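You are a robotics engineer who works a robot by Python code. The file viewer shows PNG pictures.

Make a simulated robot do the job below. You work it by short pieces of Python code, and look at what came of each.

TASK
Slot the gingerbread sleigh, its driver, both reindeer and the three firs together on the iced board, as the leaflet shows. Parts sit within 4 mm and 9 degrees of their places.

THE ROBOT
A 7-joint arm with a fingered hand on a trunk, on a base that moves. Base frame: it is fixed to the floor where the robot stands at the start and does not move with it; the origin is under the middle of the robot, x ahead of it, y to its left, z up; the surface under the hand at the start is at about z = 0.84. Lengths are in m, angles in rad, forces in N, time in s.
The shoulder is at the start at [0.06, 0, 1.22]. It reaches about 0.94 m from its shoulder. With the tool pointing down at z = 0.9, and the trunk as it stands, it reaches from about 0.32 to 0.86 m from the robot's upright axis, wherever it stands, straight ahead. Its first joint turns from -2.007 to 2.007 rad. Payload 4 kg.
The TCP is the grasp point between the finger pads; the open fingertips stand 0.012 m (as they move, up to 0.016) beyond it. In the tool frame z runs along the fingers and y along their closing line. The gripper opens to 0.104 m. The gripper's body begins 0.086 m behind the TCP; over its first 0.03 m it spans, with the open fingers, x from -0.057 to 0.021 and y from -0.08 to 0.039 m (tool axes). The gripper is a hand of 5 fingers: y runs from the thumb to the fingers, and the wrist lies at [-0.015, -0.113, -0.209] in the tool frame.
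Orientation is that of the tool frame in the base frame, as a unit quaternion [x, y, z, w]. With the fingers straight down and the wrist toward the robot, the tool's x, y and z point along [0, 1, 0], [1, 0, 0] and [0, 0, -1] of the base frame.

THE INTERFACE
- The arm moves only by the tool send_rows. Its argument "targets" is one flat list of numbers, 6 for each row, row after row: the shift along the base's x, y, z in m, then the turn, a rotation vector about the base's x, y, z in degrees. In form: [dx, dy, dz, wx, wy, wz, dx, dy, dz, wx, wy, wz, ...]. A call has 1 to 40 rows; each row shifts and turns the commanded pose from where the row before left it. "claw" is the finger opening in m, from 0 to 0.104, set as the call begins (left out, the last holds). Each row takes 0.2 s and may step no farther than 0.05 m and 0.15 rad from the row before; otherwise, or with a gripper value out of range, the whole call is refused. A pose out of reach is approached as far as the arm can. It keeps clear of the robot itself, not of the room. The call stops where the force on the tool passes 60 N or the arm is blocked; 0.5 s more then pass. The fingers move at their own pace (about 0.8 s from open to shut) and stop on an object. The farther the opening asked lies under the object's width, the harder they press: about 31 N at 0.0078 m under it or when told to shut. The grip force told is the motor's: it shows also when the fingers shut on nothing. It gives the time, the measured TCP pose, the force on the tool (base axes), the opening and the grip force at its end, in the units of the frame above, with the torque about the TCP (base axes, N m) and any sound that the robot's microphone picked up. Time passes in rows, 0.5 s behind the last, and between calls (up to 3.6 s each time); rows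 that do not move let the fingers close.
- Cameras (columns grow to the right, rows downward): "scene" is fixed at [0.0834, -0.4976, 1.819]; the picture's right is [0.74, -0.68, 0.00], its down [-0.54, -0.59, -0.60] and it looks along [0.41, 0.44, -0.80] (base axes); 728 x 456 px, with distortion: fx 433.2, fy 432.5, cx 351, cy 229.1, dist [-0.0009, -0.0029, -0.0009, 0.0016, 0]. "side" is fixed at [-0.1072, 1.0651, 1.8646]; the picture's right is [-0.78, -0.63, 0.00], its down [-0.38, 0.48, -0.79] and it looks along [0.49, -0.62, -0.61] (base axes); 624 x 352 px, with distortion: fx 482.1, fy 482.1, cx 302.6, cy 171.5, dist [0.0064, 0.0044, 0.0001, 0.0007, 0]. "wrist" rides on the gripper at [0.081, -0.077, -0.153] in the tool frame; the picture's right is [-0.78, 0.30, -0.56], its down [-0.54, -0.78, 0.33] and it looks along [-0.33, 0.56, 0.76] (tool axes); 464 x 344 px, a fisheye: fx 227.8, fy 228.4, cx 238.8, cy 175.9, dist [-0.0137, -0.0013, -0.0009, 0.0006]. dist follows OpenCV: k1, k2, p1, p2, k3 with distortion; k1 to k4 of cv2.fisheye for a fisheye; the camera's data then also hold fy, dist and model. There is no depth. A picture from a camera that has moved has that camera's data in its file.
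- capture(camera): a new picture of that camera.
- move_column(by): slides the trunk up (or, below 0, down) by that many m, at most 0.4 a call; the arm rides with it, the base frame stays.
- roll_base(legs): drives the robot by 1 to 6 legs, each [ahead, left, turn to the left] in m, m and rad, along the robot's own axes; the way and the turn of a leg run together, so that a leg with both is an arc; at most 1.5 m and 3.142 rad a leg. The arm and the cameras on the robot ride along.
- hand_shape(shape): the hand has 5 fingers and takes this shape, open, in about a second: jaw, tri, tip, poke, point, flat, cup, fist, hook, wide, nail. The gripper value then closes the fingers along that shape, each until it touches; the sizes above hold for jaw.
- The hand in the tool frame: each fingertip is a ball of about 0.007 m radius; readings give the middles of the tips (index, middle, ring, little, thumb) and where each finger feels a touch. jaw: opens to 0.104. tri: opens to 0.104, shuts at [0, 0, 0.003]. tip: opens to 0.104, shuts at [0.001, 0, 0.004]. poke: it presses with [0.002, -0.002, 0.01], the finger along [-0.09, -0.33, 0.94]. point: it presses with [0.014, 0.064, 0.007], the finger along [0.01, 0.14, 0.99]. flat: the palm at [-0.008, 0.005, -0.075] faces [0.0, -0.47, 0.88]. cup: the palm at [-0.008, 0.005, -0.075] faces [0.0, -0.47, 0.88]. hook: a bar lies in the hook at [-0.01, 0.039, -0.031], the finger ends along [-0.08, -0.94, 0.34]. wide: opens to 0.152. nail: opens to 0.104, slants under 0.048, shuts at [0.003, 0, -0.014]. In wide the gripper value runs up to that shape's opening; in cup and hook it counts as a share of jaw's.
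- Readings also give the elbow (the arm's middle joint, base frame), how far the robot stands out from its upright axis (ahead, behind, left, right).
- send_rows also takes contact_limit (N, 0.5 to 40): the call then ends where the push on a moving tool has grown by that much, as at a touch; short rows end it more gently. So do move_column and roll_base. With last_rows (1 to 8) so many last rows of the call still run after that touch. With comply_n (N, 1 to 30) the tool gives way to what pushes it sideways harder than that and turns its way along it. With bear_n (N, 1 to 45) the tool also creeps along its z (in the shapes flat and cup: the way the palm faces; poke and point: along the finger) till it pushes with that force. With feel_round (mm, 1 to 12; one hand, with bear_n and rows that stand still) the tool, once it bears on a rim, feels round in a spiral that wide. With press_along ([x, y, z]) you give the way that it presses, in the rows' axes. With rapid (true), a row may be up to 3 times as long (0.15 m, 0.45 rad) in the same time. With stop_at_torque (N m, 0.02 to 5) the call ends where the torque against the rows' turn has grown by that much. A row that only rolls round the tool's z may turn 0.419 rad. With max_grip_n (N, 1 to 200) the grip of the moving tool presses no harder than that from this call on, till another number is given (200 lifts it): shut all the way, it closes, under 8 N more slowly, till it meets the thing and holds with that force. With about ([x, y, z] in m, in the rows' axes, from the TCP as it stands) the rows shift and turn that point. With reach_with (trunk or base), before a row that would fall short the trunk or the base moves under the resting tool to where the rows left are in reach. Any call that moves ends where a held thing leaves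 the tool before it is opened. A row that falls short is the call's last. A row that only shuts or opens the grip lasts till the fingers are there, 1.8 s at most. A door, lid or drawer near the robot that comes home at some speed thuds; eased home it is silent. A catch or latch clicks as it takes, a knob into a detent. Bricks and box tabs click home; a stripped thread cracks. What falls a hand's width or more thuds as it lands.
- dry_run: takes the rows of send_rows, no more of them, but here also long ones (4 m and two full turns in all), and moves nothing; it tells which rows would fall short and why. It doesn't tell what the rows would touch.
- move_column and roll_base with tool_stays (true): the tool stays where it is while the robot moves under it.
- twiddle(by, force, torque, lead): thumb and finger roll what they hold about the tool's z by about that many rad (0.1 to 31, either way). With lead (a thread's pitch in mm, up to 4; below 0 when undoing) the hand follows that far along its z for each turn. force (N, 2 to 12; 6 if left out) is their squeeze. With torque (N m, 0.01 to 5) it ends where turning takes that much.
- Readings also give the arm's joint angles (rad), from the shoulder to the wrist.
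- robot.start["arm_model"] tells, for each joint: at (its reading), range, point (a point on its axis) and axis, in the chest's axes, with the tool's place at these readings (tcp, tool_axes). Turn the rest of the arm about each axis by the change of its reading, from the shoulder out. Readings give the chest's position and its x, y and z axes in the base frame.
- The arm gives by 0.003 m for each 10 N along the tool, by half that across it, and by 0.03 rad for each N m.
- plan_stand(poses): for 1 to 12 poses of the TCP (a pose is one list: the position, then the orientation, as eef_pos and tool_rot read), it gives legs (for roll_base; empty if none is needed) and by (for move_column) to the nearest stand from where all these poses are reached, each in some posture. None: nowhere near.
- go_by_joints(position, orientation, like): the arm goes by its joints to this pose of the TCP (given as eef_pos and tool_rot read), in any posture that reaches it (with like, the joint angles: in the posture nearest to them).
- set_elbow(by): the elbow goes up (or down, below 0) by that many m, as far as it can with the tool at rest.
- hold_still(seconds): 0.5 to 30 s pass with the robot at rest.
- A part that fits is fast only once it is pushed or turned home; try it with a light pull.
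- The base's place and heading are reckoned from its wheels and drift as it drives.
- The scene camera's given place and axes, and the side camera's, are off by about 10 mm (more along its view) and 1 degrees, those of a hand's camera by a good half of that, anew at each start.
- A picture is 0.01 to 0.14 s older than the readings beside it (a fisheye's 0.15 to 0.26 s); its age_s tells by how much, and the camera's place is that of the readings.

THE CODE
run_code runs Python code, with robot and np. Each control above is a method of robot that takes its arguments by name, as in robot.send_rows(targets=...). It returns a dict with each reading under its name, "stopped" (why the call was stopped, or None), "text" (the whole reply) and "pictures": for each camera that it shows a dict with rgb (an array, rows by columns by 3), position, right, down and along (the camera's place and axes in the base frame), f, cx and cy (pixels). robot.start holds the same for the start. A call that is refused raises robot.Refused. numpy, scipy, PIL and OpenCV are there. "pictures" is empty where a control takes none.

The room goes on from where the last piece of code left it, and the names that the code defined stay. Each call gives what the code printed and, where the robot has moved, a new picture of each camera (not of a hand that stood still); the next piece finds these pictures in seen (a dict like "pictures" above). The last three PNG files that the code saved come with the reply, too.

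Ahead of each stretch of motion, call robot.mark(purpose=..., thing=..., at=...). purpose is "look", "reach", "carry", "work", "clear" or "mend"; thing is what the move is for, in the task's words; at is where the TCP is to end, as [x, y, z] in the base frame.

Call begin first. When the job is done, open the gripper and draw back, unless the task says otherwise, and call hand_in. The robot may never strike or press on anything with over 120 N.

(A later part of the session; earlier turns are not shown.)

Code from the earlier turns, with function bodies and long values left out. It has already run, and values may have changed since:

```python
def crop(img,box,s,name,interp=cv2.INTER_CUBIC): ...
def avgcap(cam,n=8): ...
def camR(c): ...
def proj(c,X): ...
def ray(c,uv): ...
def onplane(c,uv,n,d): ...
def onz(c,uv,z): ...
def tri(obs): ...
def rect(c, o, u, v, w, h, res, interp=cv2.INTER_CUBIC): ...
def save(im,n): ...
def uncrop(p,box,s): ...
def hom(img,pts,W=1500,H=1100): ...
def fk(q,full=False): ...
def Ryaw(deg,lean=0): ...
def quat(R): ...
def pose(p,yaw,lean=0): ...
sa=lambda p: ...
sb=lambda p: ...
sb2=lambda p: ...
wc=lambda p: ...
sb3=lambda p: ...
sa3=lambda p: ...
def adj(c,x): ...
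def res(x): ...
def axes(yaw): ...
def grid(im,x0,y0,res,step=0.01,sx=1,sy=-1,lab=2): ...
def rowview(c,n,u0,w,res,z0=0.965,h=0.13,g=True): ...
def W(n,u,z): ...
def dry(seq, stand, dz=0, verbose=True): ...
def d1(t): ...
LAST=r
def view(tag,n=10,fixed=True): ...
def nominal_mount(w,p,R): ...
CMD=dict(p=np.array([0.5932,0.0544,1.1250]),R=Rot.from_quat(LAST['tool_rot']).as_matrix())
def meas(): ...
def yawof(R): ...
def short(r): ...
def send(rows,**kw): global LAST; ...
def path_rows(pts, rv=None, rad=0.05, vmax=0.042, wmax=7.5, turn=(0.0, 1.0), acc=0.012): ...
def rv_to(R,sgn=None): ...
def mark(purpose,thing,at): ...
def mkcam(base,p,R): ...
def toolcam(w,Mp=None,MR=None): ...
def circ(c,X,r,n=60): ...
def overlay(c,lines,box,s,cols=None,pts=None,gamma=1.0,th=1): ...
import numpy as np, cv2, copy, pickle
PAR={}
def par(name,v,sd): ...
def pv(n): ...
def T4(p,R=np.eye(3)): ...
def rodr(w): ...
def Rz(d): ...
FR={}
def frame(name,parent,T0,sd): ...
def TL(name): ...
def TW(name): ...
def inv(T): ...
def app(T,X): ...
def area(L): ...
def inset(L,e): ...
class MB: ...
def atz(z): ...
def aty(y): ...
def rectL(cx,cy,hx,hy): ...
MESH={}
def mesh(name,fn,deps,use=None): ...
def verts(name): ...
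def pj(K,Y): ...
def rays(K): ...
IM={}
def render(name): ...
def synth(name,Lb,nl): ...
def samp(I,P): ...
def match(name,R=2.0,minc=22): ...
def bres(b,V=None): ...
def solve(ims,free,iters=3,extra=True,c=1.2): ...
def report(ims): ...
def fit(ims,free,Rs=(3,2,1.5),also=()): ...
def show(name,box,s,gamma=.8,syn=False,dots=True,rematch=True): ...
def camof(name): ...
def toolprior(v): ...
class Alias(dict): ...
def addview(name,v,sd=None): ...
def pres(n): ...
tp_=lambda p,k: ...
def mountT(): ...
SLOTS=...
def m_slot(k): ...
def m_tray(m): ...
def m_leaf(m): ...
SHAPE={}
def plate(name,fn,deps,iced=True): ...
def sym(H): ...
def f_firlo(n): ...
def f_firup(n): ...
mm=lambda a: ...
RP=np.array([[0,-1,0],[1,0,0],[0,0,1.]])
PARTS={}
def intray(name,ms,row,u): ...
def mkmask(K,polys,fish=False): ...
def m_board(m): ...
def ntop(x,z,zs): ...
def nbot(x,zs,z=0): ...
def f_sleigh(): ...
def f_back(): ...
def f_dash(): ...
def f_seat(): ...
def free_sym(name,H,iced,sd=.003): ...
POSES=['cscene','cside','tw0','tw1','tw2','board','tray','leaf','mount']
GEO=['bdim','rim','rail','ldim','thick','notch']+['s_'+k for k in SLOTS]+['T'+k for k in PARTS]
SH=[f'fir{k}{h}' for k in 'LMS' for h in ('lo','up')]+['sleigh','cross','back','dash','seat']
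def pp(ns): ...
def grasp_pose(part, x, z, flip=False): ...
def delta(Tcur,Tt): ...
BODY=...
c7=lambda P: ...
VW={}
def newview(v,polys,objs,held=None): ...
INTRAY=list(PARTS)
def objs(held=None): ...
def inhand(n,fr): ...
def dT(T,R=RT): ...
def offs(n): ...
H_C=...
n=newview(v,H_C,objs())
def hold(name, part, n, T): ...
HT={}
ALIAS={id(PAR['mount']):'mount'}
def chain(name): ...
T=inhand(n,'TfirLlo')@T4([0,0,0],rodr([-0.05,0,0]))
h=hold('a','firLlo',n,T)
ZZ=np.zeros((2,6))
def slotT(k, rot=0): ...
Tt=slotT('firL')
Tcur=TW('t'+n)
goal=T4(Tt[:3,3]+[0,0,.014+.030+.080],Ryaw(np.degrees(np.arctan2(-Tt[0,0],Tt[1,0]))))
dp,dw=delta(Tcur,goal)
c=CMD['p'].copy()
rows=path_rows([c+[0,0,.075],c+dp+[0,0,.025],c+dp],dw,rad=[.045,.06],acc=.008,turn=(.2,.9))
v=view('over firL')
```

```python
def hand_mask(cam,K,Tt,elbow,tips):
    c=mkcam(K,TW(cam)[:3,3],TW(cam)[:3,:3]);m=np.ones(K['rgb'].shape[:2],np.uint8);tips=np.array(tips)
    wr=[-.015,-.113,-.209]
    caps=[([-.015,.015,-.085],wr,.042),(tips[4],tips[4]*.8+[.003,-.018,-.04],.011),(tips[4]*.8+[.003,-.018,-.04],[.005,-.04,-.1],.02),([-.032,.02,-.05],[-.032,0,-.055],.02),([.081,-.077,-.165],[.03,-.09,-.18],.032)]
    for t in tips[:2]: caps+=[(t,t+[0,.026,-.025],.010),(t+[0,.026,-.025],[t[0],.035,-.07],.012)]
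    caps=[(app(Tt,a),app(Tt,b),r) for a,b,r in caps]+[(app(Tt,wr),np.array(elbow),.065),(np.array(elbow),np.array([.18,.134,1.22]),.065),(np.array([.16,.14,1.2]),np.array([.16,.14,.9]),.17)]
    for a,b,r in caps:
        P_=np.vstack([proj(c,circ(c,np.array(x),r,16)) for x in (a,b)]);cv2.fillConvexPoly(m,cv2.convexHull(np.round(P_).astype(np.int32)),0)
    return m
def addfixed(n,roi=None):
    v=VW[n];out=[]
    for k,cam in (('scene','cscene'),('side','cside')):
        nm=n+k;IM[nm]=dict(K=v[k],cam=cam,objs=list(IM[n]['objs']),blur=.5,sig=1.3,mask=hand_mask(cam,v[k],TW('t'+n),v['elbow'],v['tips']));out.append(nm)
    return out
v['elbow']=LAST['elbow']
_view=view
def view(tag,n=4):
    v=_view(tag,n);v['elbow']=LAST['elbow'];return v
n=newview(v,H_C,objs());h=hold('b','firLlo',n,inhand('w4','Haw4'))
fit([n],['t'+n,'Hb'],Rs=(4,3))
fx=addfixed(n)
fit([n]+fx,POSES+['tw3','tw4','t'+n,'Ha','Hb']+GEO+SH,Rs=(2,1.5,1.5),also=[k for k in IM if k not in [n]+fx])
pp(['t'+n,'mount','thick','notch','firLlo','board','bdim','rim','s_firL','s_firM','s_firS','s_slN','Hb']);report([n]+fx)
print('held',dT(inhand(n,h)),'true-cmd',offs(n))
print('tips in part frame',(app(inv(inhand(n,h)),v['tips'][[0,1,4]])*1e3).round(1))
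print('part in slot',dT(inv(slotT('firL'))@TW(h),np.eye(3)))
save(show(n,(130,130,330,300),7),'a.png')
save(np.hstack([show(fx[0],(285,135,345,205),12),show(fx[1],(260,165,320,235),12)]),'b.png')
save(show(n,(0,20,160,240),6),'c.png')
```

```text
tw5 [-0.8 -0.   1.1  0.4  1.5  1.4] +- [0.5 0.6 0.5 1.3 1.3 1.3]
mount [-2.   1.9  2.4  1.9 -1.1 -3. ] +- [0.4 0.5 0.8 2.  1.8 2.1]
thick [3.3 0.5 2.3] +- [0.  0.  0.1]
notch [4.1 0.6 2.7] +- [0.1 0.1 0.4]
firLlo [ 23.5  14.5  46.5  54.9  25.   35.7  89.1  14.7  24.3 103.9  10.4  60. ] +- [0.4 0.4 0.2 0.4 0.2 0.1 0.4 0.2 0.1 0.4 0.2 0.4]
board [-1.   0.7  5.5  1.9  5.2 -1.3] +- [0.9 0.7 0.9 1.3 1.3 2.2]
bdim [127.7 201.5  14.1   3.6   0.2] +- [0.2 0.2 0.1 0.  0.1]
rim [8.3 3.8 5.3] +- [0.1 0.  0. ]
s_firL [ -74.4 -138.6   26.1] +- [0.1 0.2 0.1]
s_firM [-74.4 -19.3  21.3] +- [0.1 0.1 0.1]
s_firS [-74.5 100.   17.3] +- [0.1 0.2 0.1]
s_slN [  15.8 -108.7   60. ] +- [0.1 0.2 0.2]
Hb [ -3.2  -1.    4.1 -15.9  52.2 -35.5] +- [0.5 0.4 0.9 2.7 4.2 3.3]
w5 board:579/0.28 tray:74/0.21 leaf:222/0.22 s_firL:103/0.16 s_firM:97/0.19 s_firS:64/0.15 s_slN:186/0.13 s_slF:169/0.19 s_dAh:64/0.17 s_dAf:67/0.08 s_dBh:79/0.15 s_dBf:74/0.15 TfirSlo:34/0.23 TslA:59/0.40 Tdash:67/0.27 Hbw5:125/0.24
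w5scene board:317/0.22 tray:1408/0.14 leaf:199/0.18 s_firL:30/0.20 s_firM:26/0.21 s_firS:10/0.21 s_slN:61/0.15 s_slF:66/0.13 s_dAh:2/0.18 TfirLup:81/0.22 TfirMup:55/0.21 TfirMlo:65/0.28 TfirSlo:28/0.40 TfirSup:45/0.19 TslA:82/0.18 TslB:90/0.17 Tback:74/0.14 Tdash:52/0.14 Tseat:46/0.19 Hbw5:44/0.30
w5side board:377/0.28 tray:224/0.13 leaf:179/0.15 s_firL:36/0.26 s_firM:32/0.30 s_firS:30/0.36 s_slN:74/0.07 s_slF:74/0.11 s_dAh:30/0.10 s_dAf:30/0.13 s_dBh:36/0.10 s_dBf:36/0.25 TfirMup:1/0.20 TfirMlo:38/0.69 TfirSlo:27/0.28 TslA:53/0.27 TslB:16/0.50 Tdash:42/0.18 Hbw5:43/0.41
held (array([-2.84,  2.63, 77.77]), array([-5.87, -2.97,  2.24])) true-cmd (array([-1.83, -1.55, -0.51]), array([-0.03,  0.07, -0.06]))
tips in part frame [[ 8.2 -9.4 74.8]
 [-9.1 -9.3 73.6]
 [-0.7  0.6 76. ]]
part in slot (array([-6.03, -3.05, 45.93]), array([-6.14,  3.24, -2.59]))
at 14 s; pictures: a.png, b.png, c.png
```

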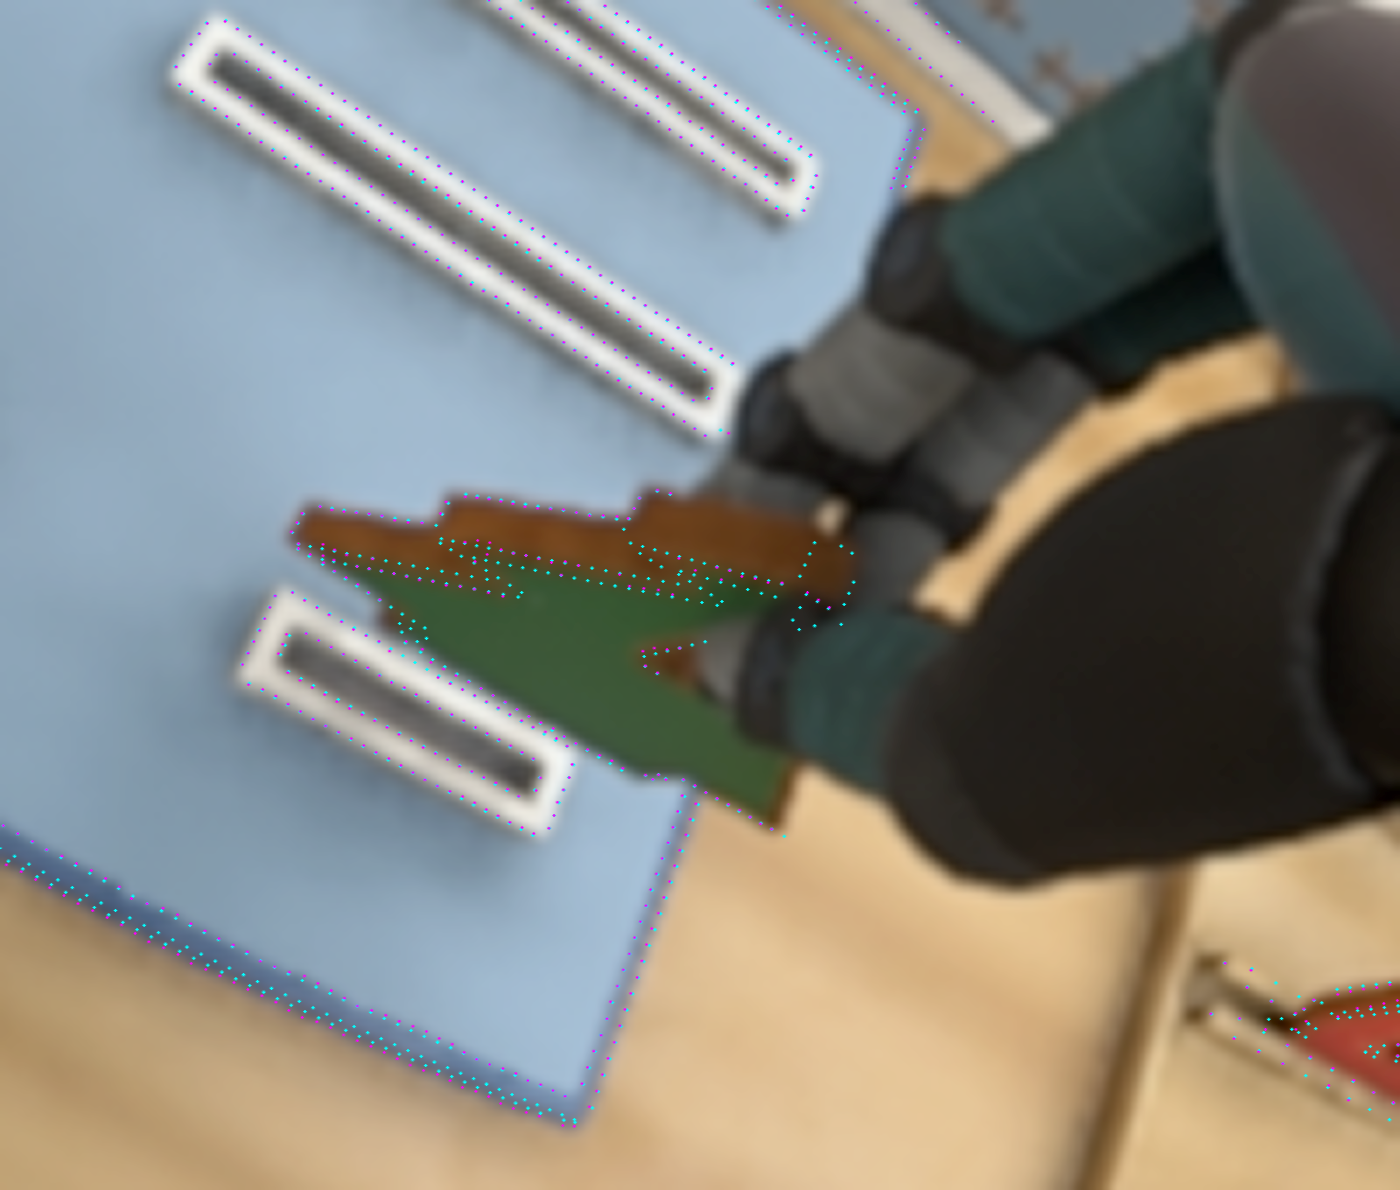

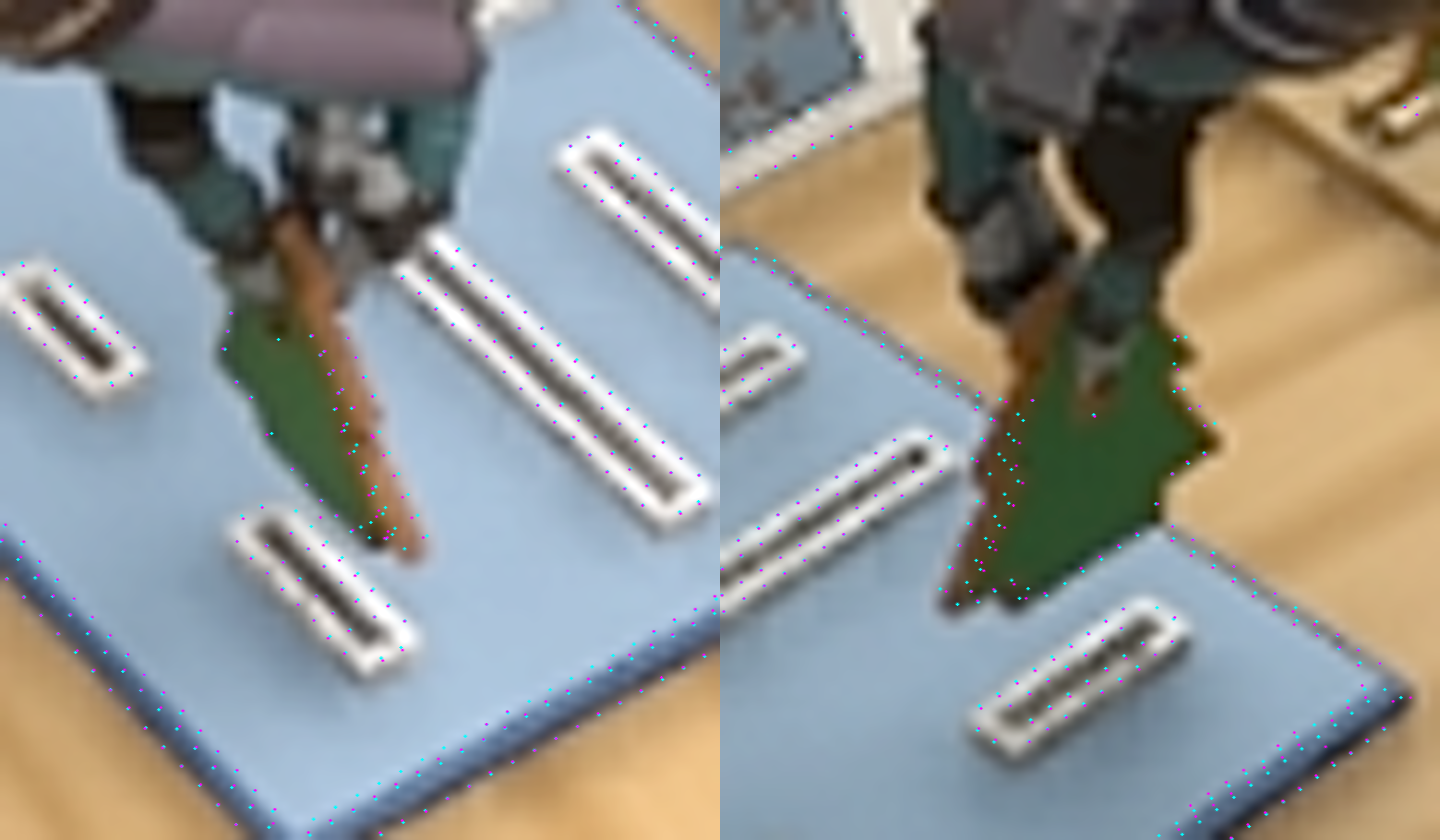

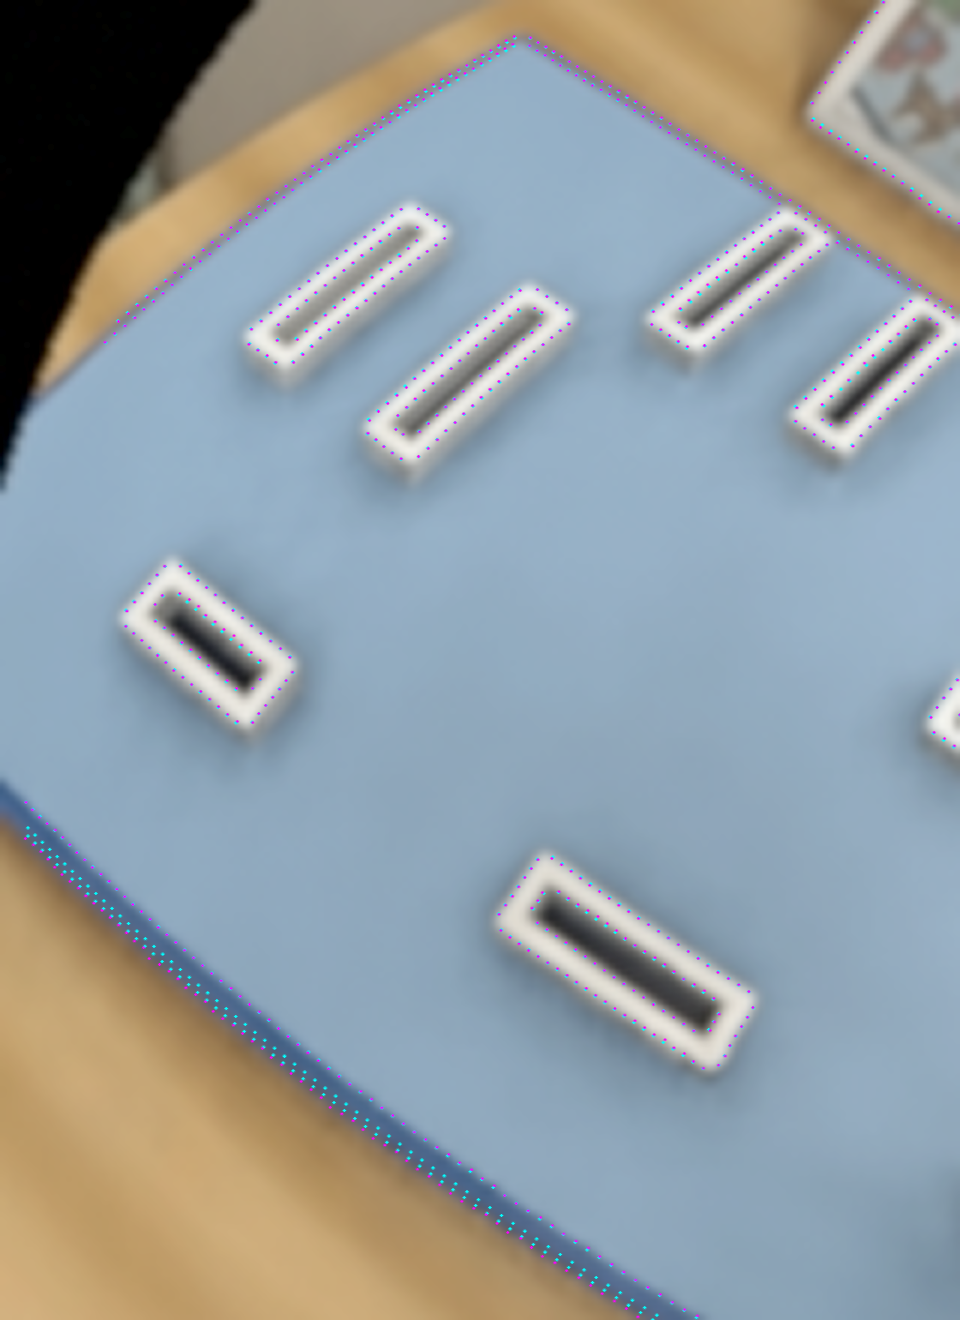

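```python
src=open('ef.py').read()
ms=src[src.index('def match('):src.index('def bres(')].replace('minc=22','minc=12').replace('(g1>7)','(g1>3.5)').replace('(5/np.maximum(g2,1))','(3.5/np.maximum(g2,1))').replace("*im.get('sig',1)","*im.get('sig',1)*M.get('sig',1)")
exec(ms)
def faceview(n,fr,x0,x1,z0,z1,res=.00012,side=1,gamma=.6,ms=None):
    T=TW(fr);y=side*pv('thick')[0];im=rect(camof(n),app(T,[x1,y,z1]),-T[:3,0],-T[:3,2],x1-x0,z1-z0,res)
    im=np.ascontiguousarray((255*(im/255.)**gamma).astype(np.uint8))
    if ms:
        L=SHAPE[ms]();cv2.polylines(im,[np.round(np.c_[(x1-L[:,0])/res,(z1-L[:,1])/res]*16).astype(np.int32)],True,(255,0,255),1,cv2.LINE_AA,4)
    return grid(im,x1,z1,res,sx=-1)
save(np.hstack([faceview(n,h,-.055,.055,-.015,.115,res=.00016,ms='firLlo'),faceview(n+'side',h,-.055,.055,-.015,.115,res=.00016,ms='firLlo')]),'a.png')
im=cv2.resize(v['wrist']['rgb'][190:255,165:255],None,fx=16,fy=16,interpolation=cv2.INTER_CUBIC);save((255*(im/255.)**.6).astype(np.uint8),'b.png')
```

```text
at 14 s; pictures: a.png, b.png
```

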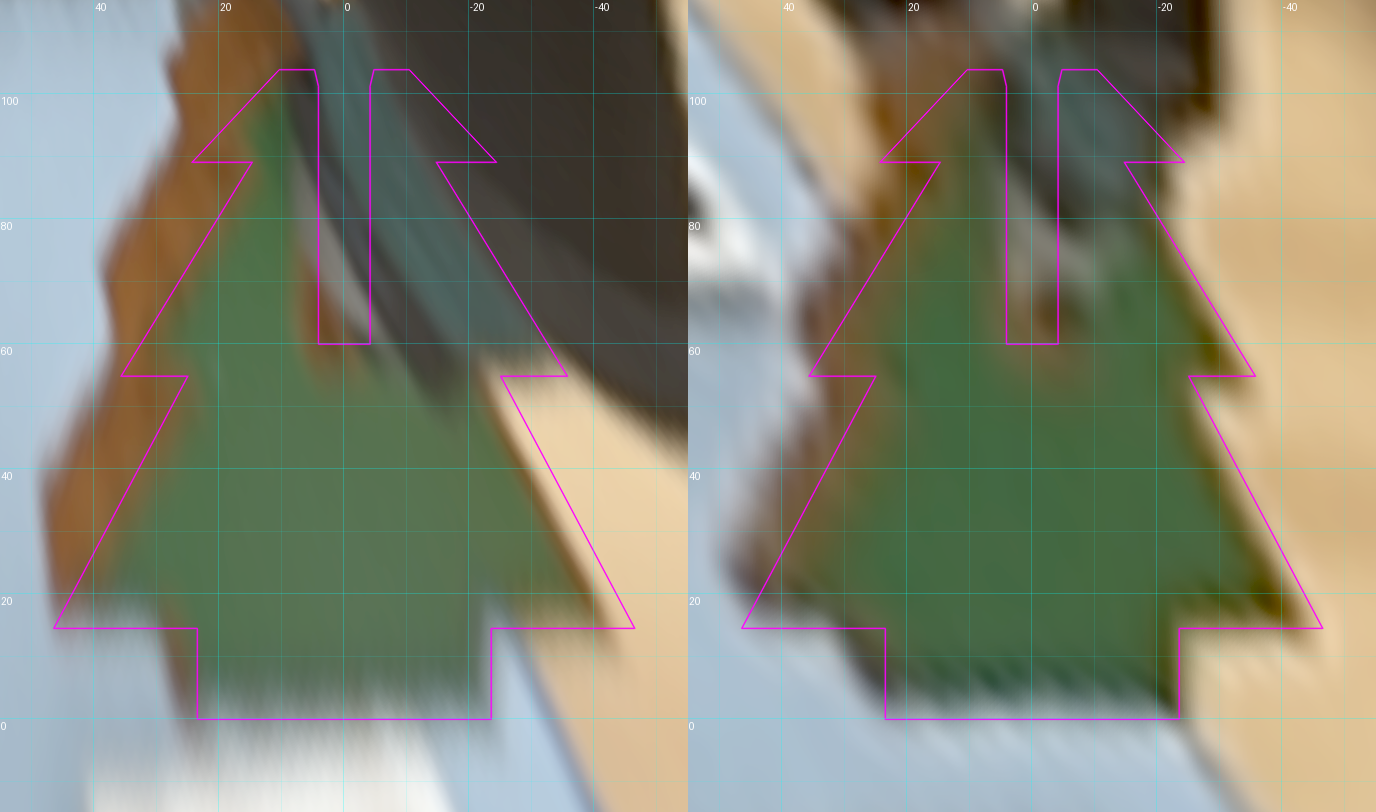

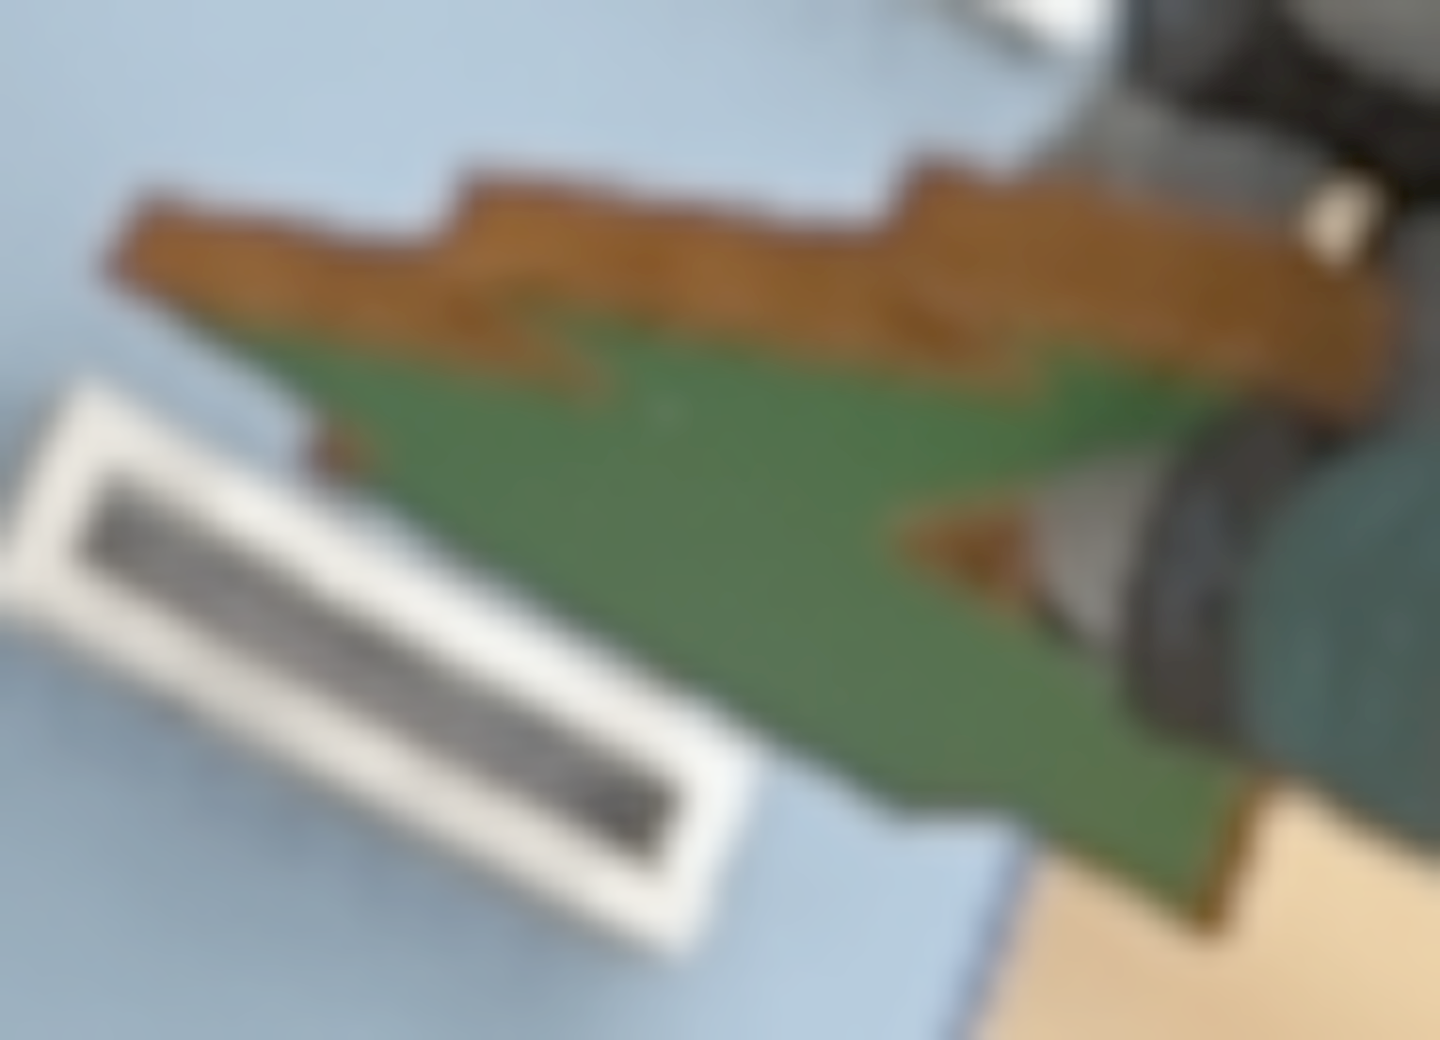

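```python
ZONE=np.array([[226,178],[240,155],[262,136],[316,121],[464,186],[464,344],[366,344],[368,310],[340,277],[328,255],[283,284],[262,284],[224,270],[214,255],[214,232],[222,215]])
BODY2=np.array([[300,132],[316,123],[464,186],[464,344],[366,344],[368,310],[340,277],[328,240],[300,235],[300,200],[312,185],[302,165]])
def automask(K):
    I=cv2.GaussianBlur(K['rgb'].astype(np.float32),(0,0),.6);mx=I.max(2);ch=mx-I.min(2);hue=cv2.cvtColor(I/255,cv2.COLOR_RGB2HSV)[...,0]
    z=1-mkmask(K,[ZONE]);hd=(((ch<.27*mx)&(mx<150))|((hue>140)&(hue<205)&(mx<125))|((mx<45)&(ch<16)))&(z>0)
    hd=cv2.morphologyEx(hd.astype(np.uint8),cv2.MORPH_OPEN,np.ones((3,3)));hd|=1-mkmask(K,[BODY2])
    hd=cv2.morphologyEx(hd,cv2.MORPH_CLOSE,np.ones((3,3)))
    nl,lb=cv2.connectedComponents(hd);keep=[l for l in range(1,nl) if (lb==l).sum()>60];hd=np.isin(lb,keep).astype(np.uint8)
    hd=cv2.dilate(hd,cv2.getStructuringElement(cv2.MORPH_ELLIPSE,(5,5)))
    return mkmask(K,[],True)*(1-hd)
for k in ('w2','w3','w4','w5'): IM[k]['mask']=automask(IM[k]['K'])
save(np.vstack([np.hstack([cv2.resize((IM[k]['K']['rgb']*(.45+.55*IM[k]['mask'][...,None])+[60,0,60]*(1-IM[k]['mask'][...,None])).clip(0,255).astype(np.uint8)[130:300,150:350],None,fx=3.5,fy=3.5) for k in ks]) for ks in (('w2','w3'),('w4','w5'))]),'c.png')
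# board: only the light icing's outline, on its own level; the rims' tops set the frame's height
zr=pv('rim')[0];PAR['board']['v'][2]+=zr-.014;PAR['board']['mu'][2]=PAR['board']['v'][2];PAR['rim']['v'][0]=.014;PAR['rim']['mu'][0]=.014;PAR['rim']['sd'][0]=0
par('bdim',[.124,.198,.003],[.004,.004,.004])
def m_board(m):
    a,b,h=pv('bdim');m.flat([rectL(0,0,a,b)],atz(h));m.flat([rectL(0,0,a+.004,b+.004)],atz(h-.005))
mesh('board',m_board,['bdim'],use=lambda V,ij:(ij.max(1)<4));MESH['board']['sig']=2.5
PAR['Hb']['v'][:]=0;PAR['Hb']['v'][2]=.002;PAR['firLlo']['v'][0]=.025
fit([n]+fx,['Hb'],Rs=(4,3,2));print('held',dT(inhand(n,h)))
FREE=POSES+['tw3','tw4','tw5','Ha','Hb']+GEO+SH
fit(list(IM),FREE,Rs=(2,));fit([n]+fx,FREE,Rs=(1.5,1.5),also=[k for k in IM if k not in [n]+fx])
pp(['t'+n,'mount','thick','notch','firLlo','board','bdim','rim','s_firL','s_firM','s_firS','s_slN','Hb']);report([n]+fx)
print('held',dT(inhand(n,h)),dT(inhand('w4','Haw4')),dT(inhand('w4','TfirLlo')),'true-cmd',offs(n))
print('tips in part frame',(app(inv(inhand(n,h)),v['tips'][[0,1,4]])*1e3).round(1))
print('part in slot',dT(inv(slotT('firL'))@TW(h),np.eye(3)))
save(show(n,(160,180,270,260),12,gamma=.6),'a.png')
save(np.hstack([faceview(n,h,-.055,.055,-.015,.115,res=.00016,ms='firLlo'),faceview(n+'side',h,-.055,.055,-.015,.115,res=.00016,ms='firLlo')]),'b.png')
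```

```text
held (array([-2.41,  4.06, 82.08]), array([-5.54, -1.87,  1.72]))
tw5 [-0.4 -0.3  0.6  1.9  1.5  0.8] +- [0.5 0.6 0.5 1.4 1.3 1.3]
mount [-1.7  1.7  2.1  1.1 -2.6 -3.3] +- [0.4 0.5 0.8 2.1 1.8 2.1]
thick [3.3 0.6 2.4] +- [0.  0.  0.1]
notch [4.1 0.5 2.7] +- [0.1 0.1 0.4]
firLlo [ 25.7  14.3  45.8  54.7  25.   35.5  89.1  14.7  24.2 104.   10.4  59.9] +- [0.3 0.4 0.2 0.4 0.2 0.1 0.4 0.2 0.1 0.4 0.1 0.4]
board [-1.   2.  -0.4  0.   1.2 -0.1] +- [1.  0.7 0.9 1.3 1.4 2.2]
bdim [124.7 199.6   4.5] +- [0.2 0.3 0.2]
rim [14.   3.9  5. ] +- [0. 0. 0.]
s_firL [ -75.  -139.5   26.4] +- [0.2 0.3 0.1]
s_firM [-74.9 -19.6  21.6] +- [0.2 0.2 0.1]
s_firS [-74.7 100.4  17.6] +- [0.2 0.3 0.1]
s_slN [  15.1 -109.5   60.3] +- [0.1 0.3 0.2]
Hb [ -2.4  -1.7   1.1  -9.   35.1 -30.9] +- [0.5 0.4 0.8 2.8 3.2 3.2]
w5 board:284/0.13 tray:70/0.23 leaf:217/0.14 s_firL:98/0.16 s_firM:97/0.09 s_firS:63/0.11 s_slN:181/0.30 s_slF:169/0.23 s_dAh:66/0.17 s_dAf:64/0.09 s_dBh:79/0.11 s_dBf:74/0.14 TfirSlo:31/0.23 TslA:62/0.38 Tdash:64/0.24 Hbw5:151/0.30
w5scene board:124/0.10 tray:1437/0.14 leaf:202/0.16 s_firL:29/0.25 s_firM:24/0.15 s_firS:9/0.18 s_slN:62/0.11 s_slF:66/0.11 s_dAh:2/0.09 TfirLup:93/0.27 TfirMup:60/0.20 TfirMlo:65/0.25 TfirSlo:30/0.33 TfirSup:52/0.14 TslA:87/0.18 TslB:97/0.17 Tback:84/0.13 Tdash:50/0.15 Tseat:44/0.27 Hbw5:40/0.44
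w5side board:178/0.19 tray:242/0.12 leaf:186/0.14 s_firL:36/0.14 s_firM:32/0.12 s_firS:30/0.10 s_slN:74/0.07 s_slF:74/0.10 s_dAh:30/0.08 s_dAf:32/0.15 s_dBh:36/0.15 s_dBf:34/0.18 TfirMup:2/0.15 TfirMlo:38/0.80 TfirSlo:25/0.35 TslA:55/0.24 TslB:14/0.18 Tdash:42/0.19 Hbw5:42/0.33
held (array([-2.09,  3.56, 80.76]), array([-5.47, -2.01,  1.94])) (array([ 0.39,  1.8 , 80.4 ]), array([-5.36, -0.39,  0.46])) (array([ 1.2 ,  0.56, 79.23]), array([-0.07, -0.13, -0.09])) true-cmd (array([-2.06, -1.06,  0.  ]), array([-0.02,  0.16, -0.02]))
tips in part frame [[ 8.5 -8.4 77.7]
 [-8.8 -8.2 76.9]
 [-0.3  1.8 79. ]]
part in slot (array([-5.27, -4.13, 43.61]), array([-5.43,  2.17, -2.32]))
at 14 s; pictures: c.png, a.png, b.png
```

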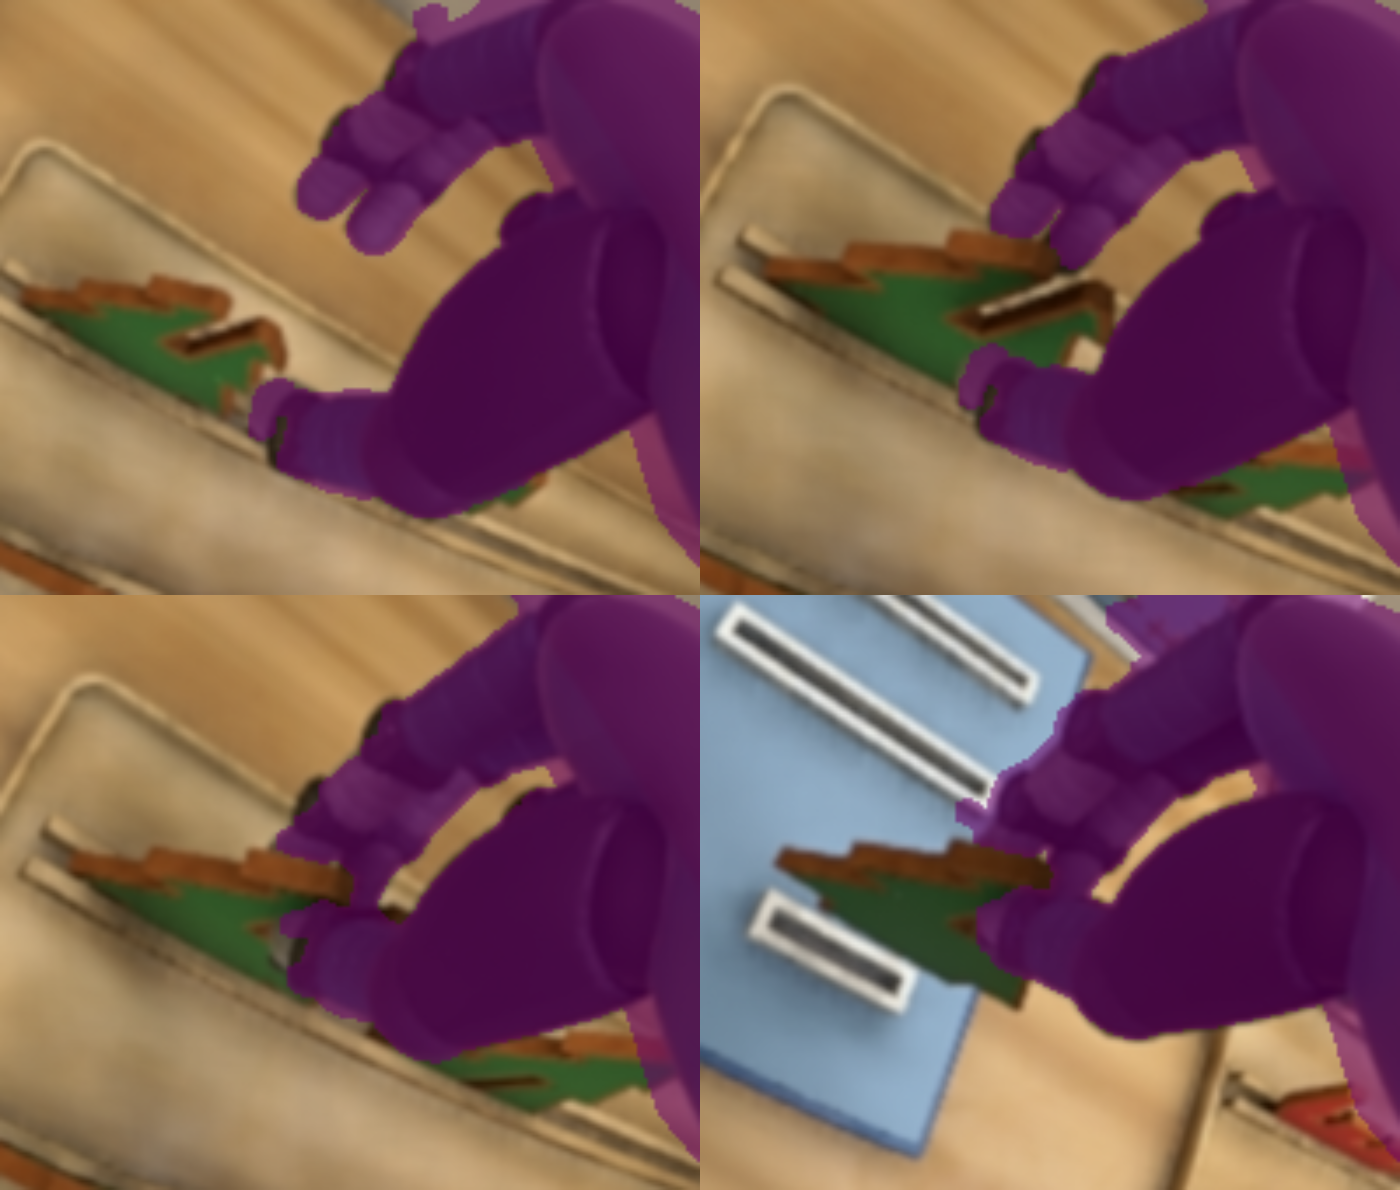

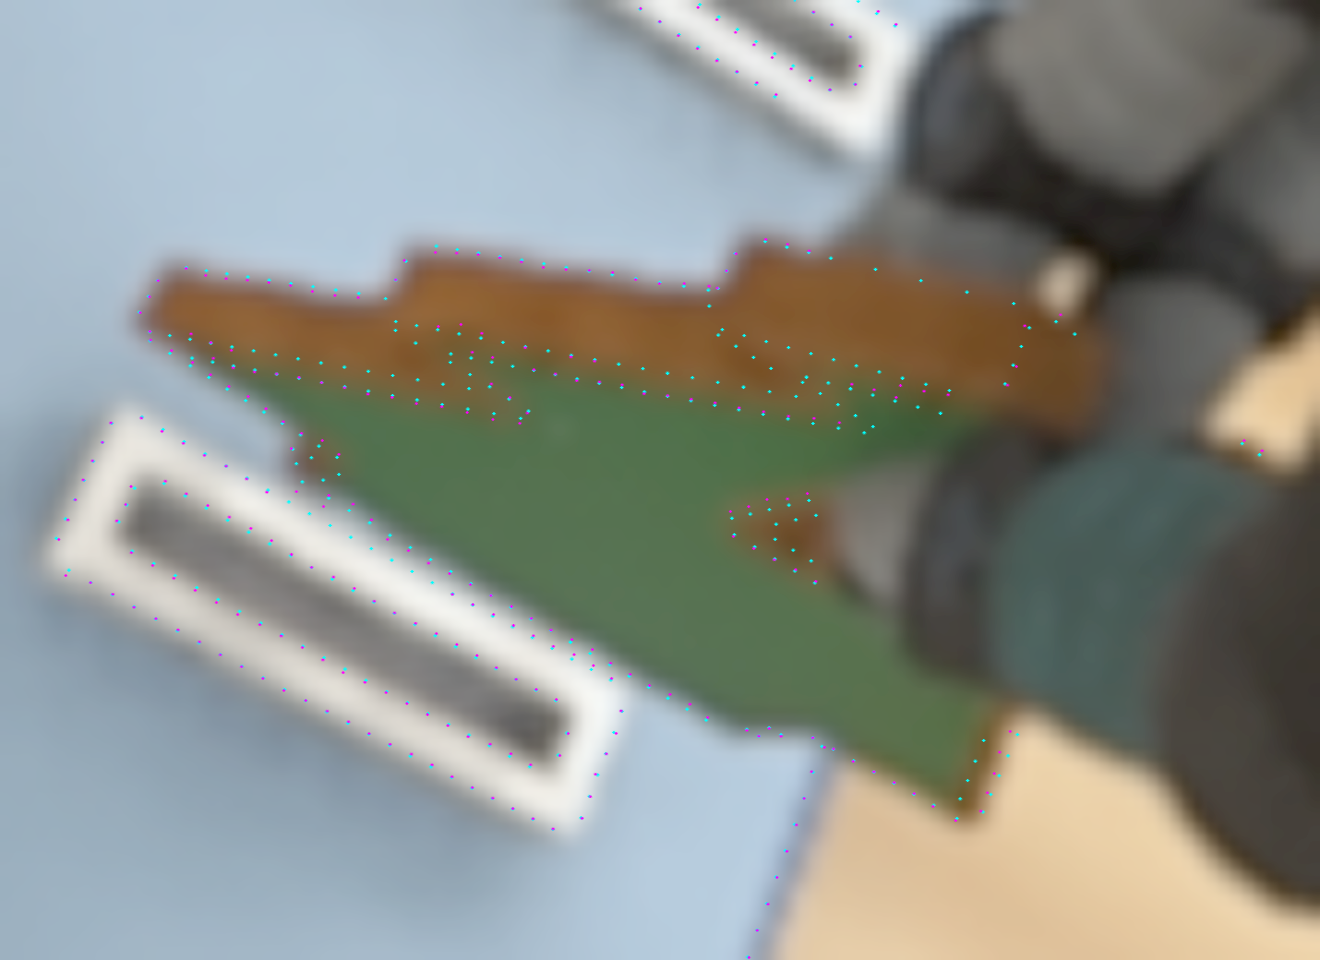

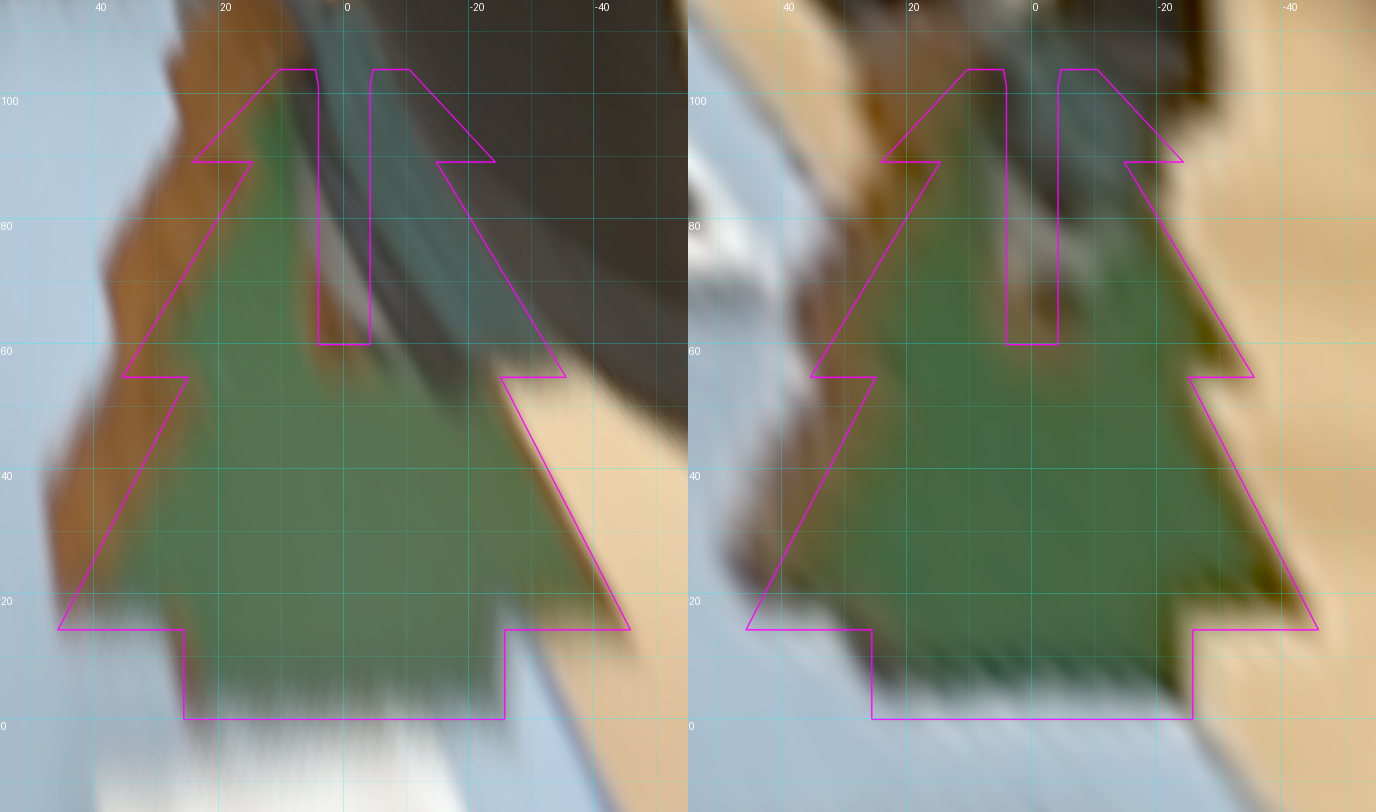

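```python
pp(['s_'+k for k in SLOTS])
def esf(nm,ms,sel):
    I=IM[nm]['K']['rgb'].astype(np.float32);out=[]
    for b in IM[nm]['M']:
        if b['ms']==ms:
            V=verts(ms);m=sel(b,V)
            if m.sum()==0: continue
            x=(b['x']+b['n']*(bres(b)*b['sg'])[:,None])[m];nn=b['n'][m];ts=np.arange(-4,4.1,.5)
            p=samp(I,x[:,None]+nn[:,None]*ts[None,:,None]);q=samp(IM[nm]['S'],x[:,None]+nn[:,None]*ts[None,:,None])
            for e in sorted(set(zip(b['i'][m],b['j'][m]))):
                k=(b['i'][m]==e[0])&(b['j'][m]==e[1])
                if k.sum()>7: print(nm,ms,e,k.sum(),'res',(bres(b)*b['sg'])[m][k].mean().round(2),'\n  G',p[k].mean(0)[:,1].round().astype(int),'\n  S',q[k].mean(0)[:,1].round().astype(int))
match('w5',1.5)
esf('w5','s_slN',lambda b,V:np.ones(len(b['i']),bool));esf('w5','s_firL',lambda b,V:np.ones(len(b['i']),bool));esf('w5','firLlo',lambda b,V:np.ones(len(b['i']),bool))
I=IM['w5']['K']['rgb'];print(I[243:258,296,1],I[245:260,290,1],I[195:212,205,1],I[195:212,205,2],I[195:212,205,0])
```

```text
s_firL [ -75.  -139.5   26.4] +- [0.2 0.3 0.1]
s_firM [-74.9 -19.6  21.6] +- [0.2 0.2 0.1]
s_firS [-74.7 100.4  17.6] +- [0.2 0.3 0.1]
s_slN [  15.1 -109.5   60.3] +- [0.1 0.3 0.2]
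s_slF [  75.2 -109.6   60.4] +- [0.2 0.2 0.1]
s_dAh [85.5 21.5 24.6] +- [0.2 0.2 0.2]
s_dAf [85.5 69.5 24.5] +- [0.3 0.2 0.2]
s_dBh [ 15.4 101.5  24.5] +- [0.2 0.2 0.1]
s_dBf [ 15.6 149.5  24.5] +- [0.2 0.3 0.2]
w5 s_slN (np.int64(8), np.int64(11)) 42 res -0.04 
  G [130 123 115 108 104 105 117 139 168 196 218 228 224 208 179 143 109] 
  S [130 121 112 106 104 107 119 141 169 196 216 225 224 214 195 169 140]
w5 s_slN (np.int64(9), np.int64(10)) 45 res -0.19 
  G [104 123 151 182 207 224 229 222 208 190 175 165 161 162 163 165 166] 
  S [103 127 159 190 213 223 223 215 200 185 173 166 163 163 164 165 165]
w5 s_slN (np.int64(12), np.int64(15)) 43 res -0.28 
  G [105  91  82  77  73  77  97 130 167 200 220 228 221 202 175 146 121] 
  S [106  87  78  79  87 104 129 158 186 209 221 225 218 202 176 148 124]
w5 s_slN (np.int64(13), np.int64(14)) 42 res 0.23 
  G [174 190 208 222 228 223 206 179 148 119  98  87  80  75  73  82 107] 
  S [172 184 200 214 223 223 212 189 156 123  97  82  78  81  92 112 139]
w5 s_firL (np.int64(8), np.int64(11)) 24 res -0.02 
  G [110 108 106 104 103 104 112 126 146 167 183 194 197 193 182 164 142] 
  S [113 113 113 112 109 108 114 127 148 169 184 193 195 192 185 170 151]
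w5 s_firL (np.int64(9), np.int64(10)) 16 res -0.05 
  G [144 169 192 210 220 222 217 204 185 162 140 120 106  98  96  96  96] 
  S [150 177 200 214 220 220 214 202 184 161 139 121 108 101  98  97  95]
w5 s_firL (np.int64(12), np.int64(15)) 20 res -0.13 
  G [ 74  72  73  74  75  81  93 113 138 161 180 190 193 189 177 159 138] 
  S [ 79  80  82  83  84  91 103 123 147 167 182 189 191 188 178 161 140]
w5 s_firL (np.int64(13), np.int64(14)) 20 res 0.17 
  G [175 196 213 223 223 216 199 173 145 115  94  80  74  72  73  74  76] 
  S [177 197 212 220 222 219 206 183 152 118  94  81  78  80  82  83  85]
w5 firLlo (np.int64(24), np.int64(25)) 9 res -0.31 
  G [173 173 174 174 173 167 157 138 115  89  69  55  49  48  49  50  50] 
  S [173 173 174 174 172 165 152 130 104  80  63  54  51  49  49  49  49]
w5 firLlo (np.int64(26), np.int64(27)) 13 res -0.09 
  G [171 171 172 172 170 164 150 130 105  81  62  51  47  47  48  49  49] 
  S [171 171 171 171 169 163 150 129 102  78  61  52  49  48  48  48  48]
w5 firLlo (np.int64(66), np.int64(87)) 20 res 0.06 
  G [ 67  67  66  64  63  64  73  89 113 139 163 187 202 213 217 215 207] 
  S [ 66  65  65  65  65  66  74  86 109 135 162 186 201 212 217 215 210]
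w5 firLlo (np.int64(67), np.int64(68)) 9 res -0.31 
  G [136 128 124 121 120 117 111 103  90  77  67  60  58  58  59  59  58] 
  S [144 134 127 122 118 115 107  98  85  75  67  62  61  59  59  58  57]
w5 firLlo (np.int64(68), np.int64(69)) 14 res -0.15 
  G [50 50 51 52 52 53 54 55 57 60 64 68 73 78 82 85 88] 
  S [51 51 51 51 51 52 53 56 59 62 65 68 72 76 80 84 87]
w5 firLlo (np.int64(70), np.int64(71)) 16 res 0.18 
  G [47 48 48 49 49 51 52 54 57 59 60 62 62 62 63 63 63] 
  S [48 49 49 49 50 50 52 54 57 60 61 62 62 62 62 63 63]
[15 15 15 16 17 17 18 19 19 22 38 60 71 70 67] [ 16  15  16  17  18  19  19  18  34  79 124 143 146 144 144] [170 170 170 172 171 163 139  91  54  46  45  44  45  46  45  49  57] [193 193 194 195 193 182 150  89  37  19  14  13  15  16  17  20  27] [143 142 143 144 146 146 136 108  88  89  90  89  88  82  69  55  46]
at 14 s; pictures: none, as the robot has not moved
```

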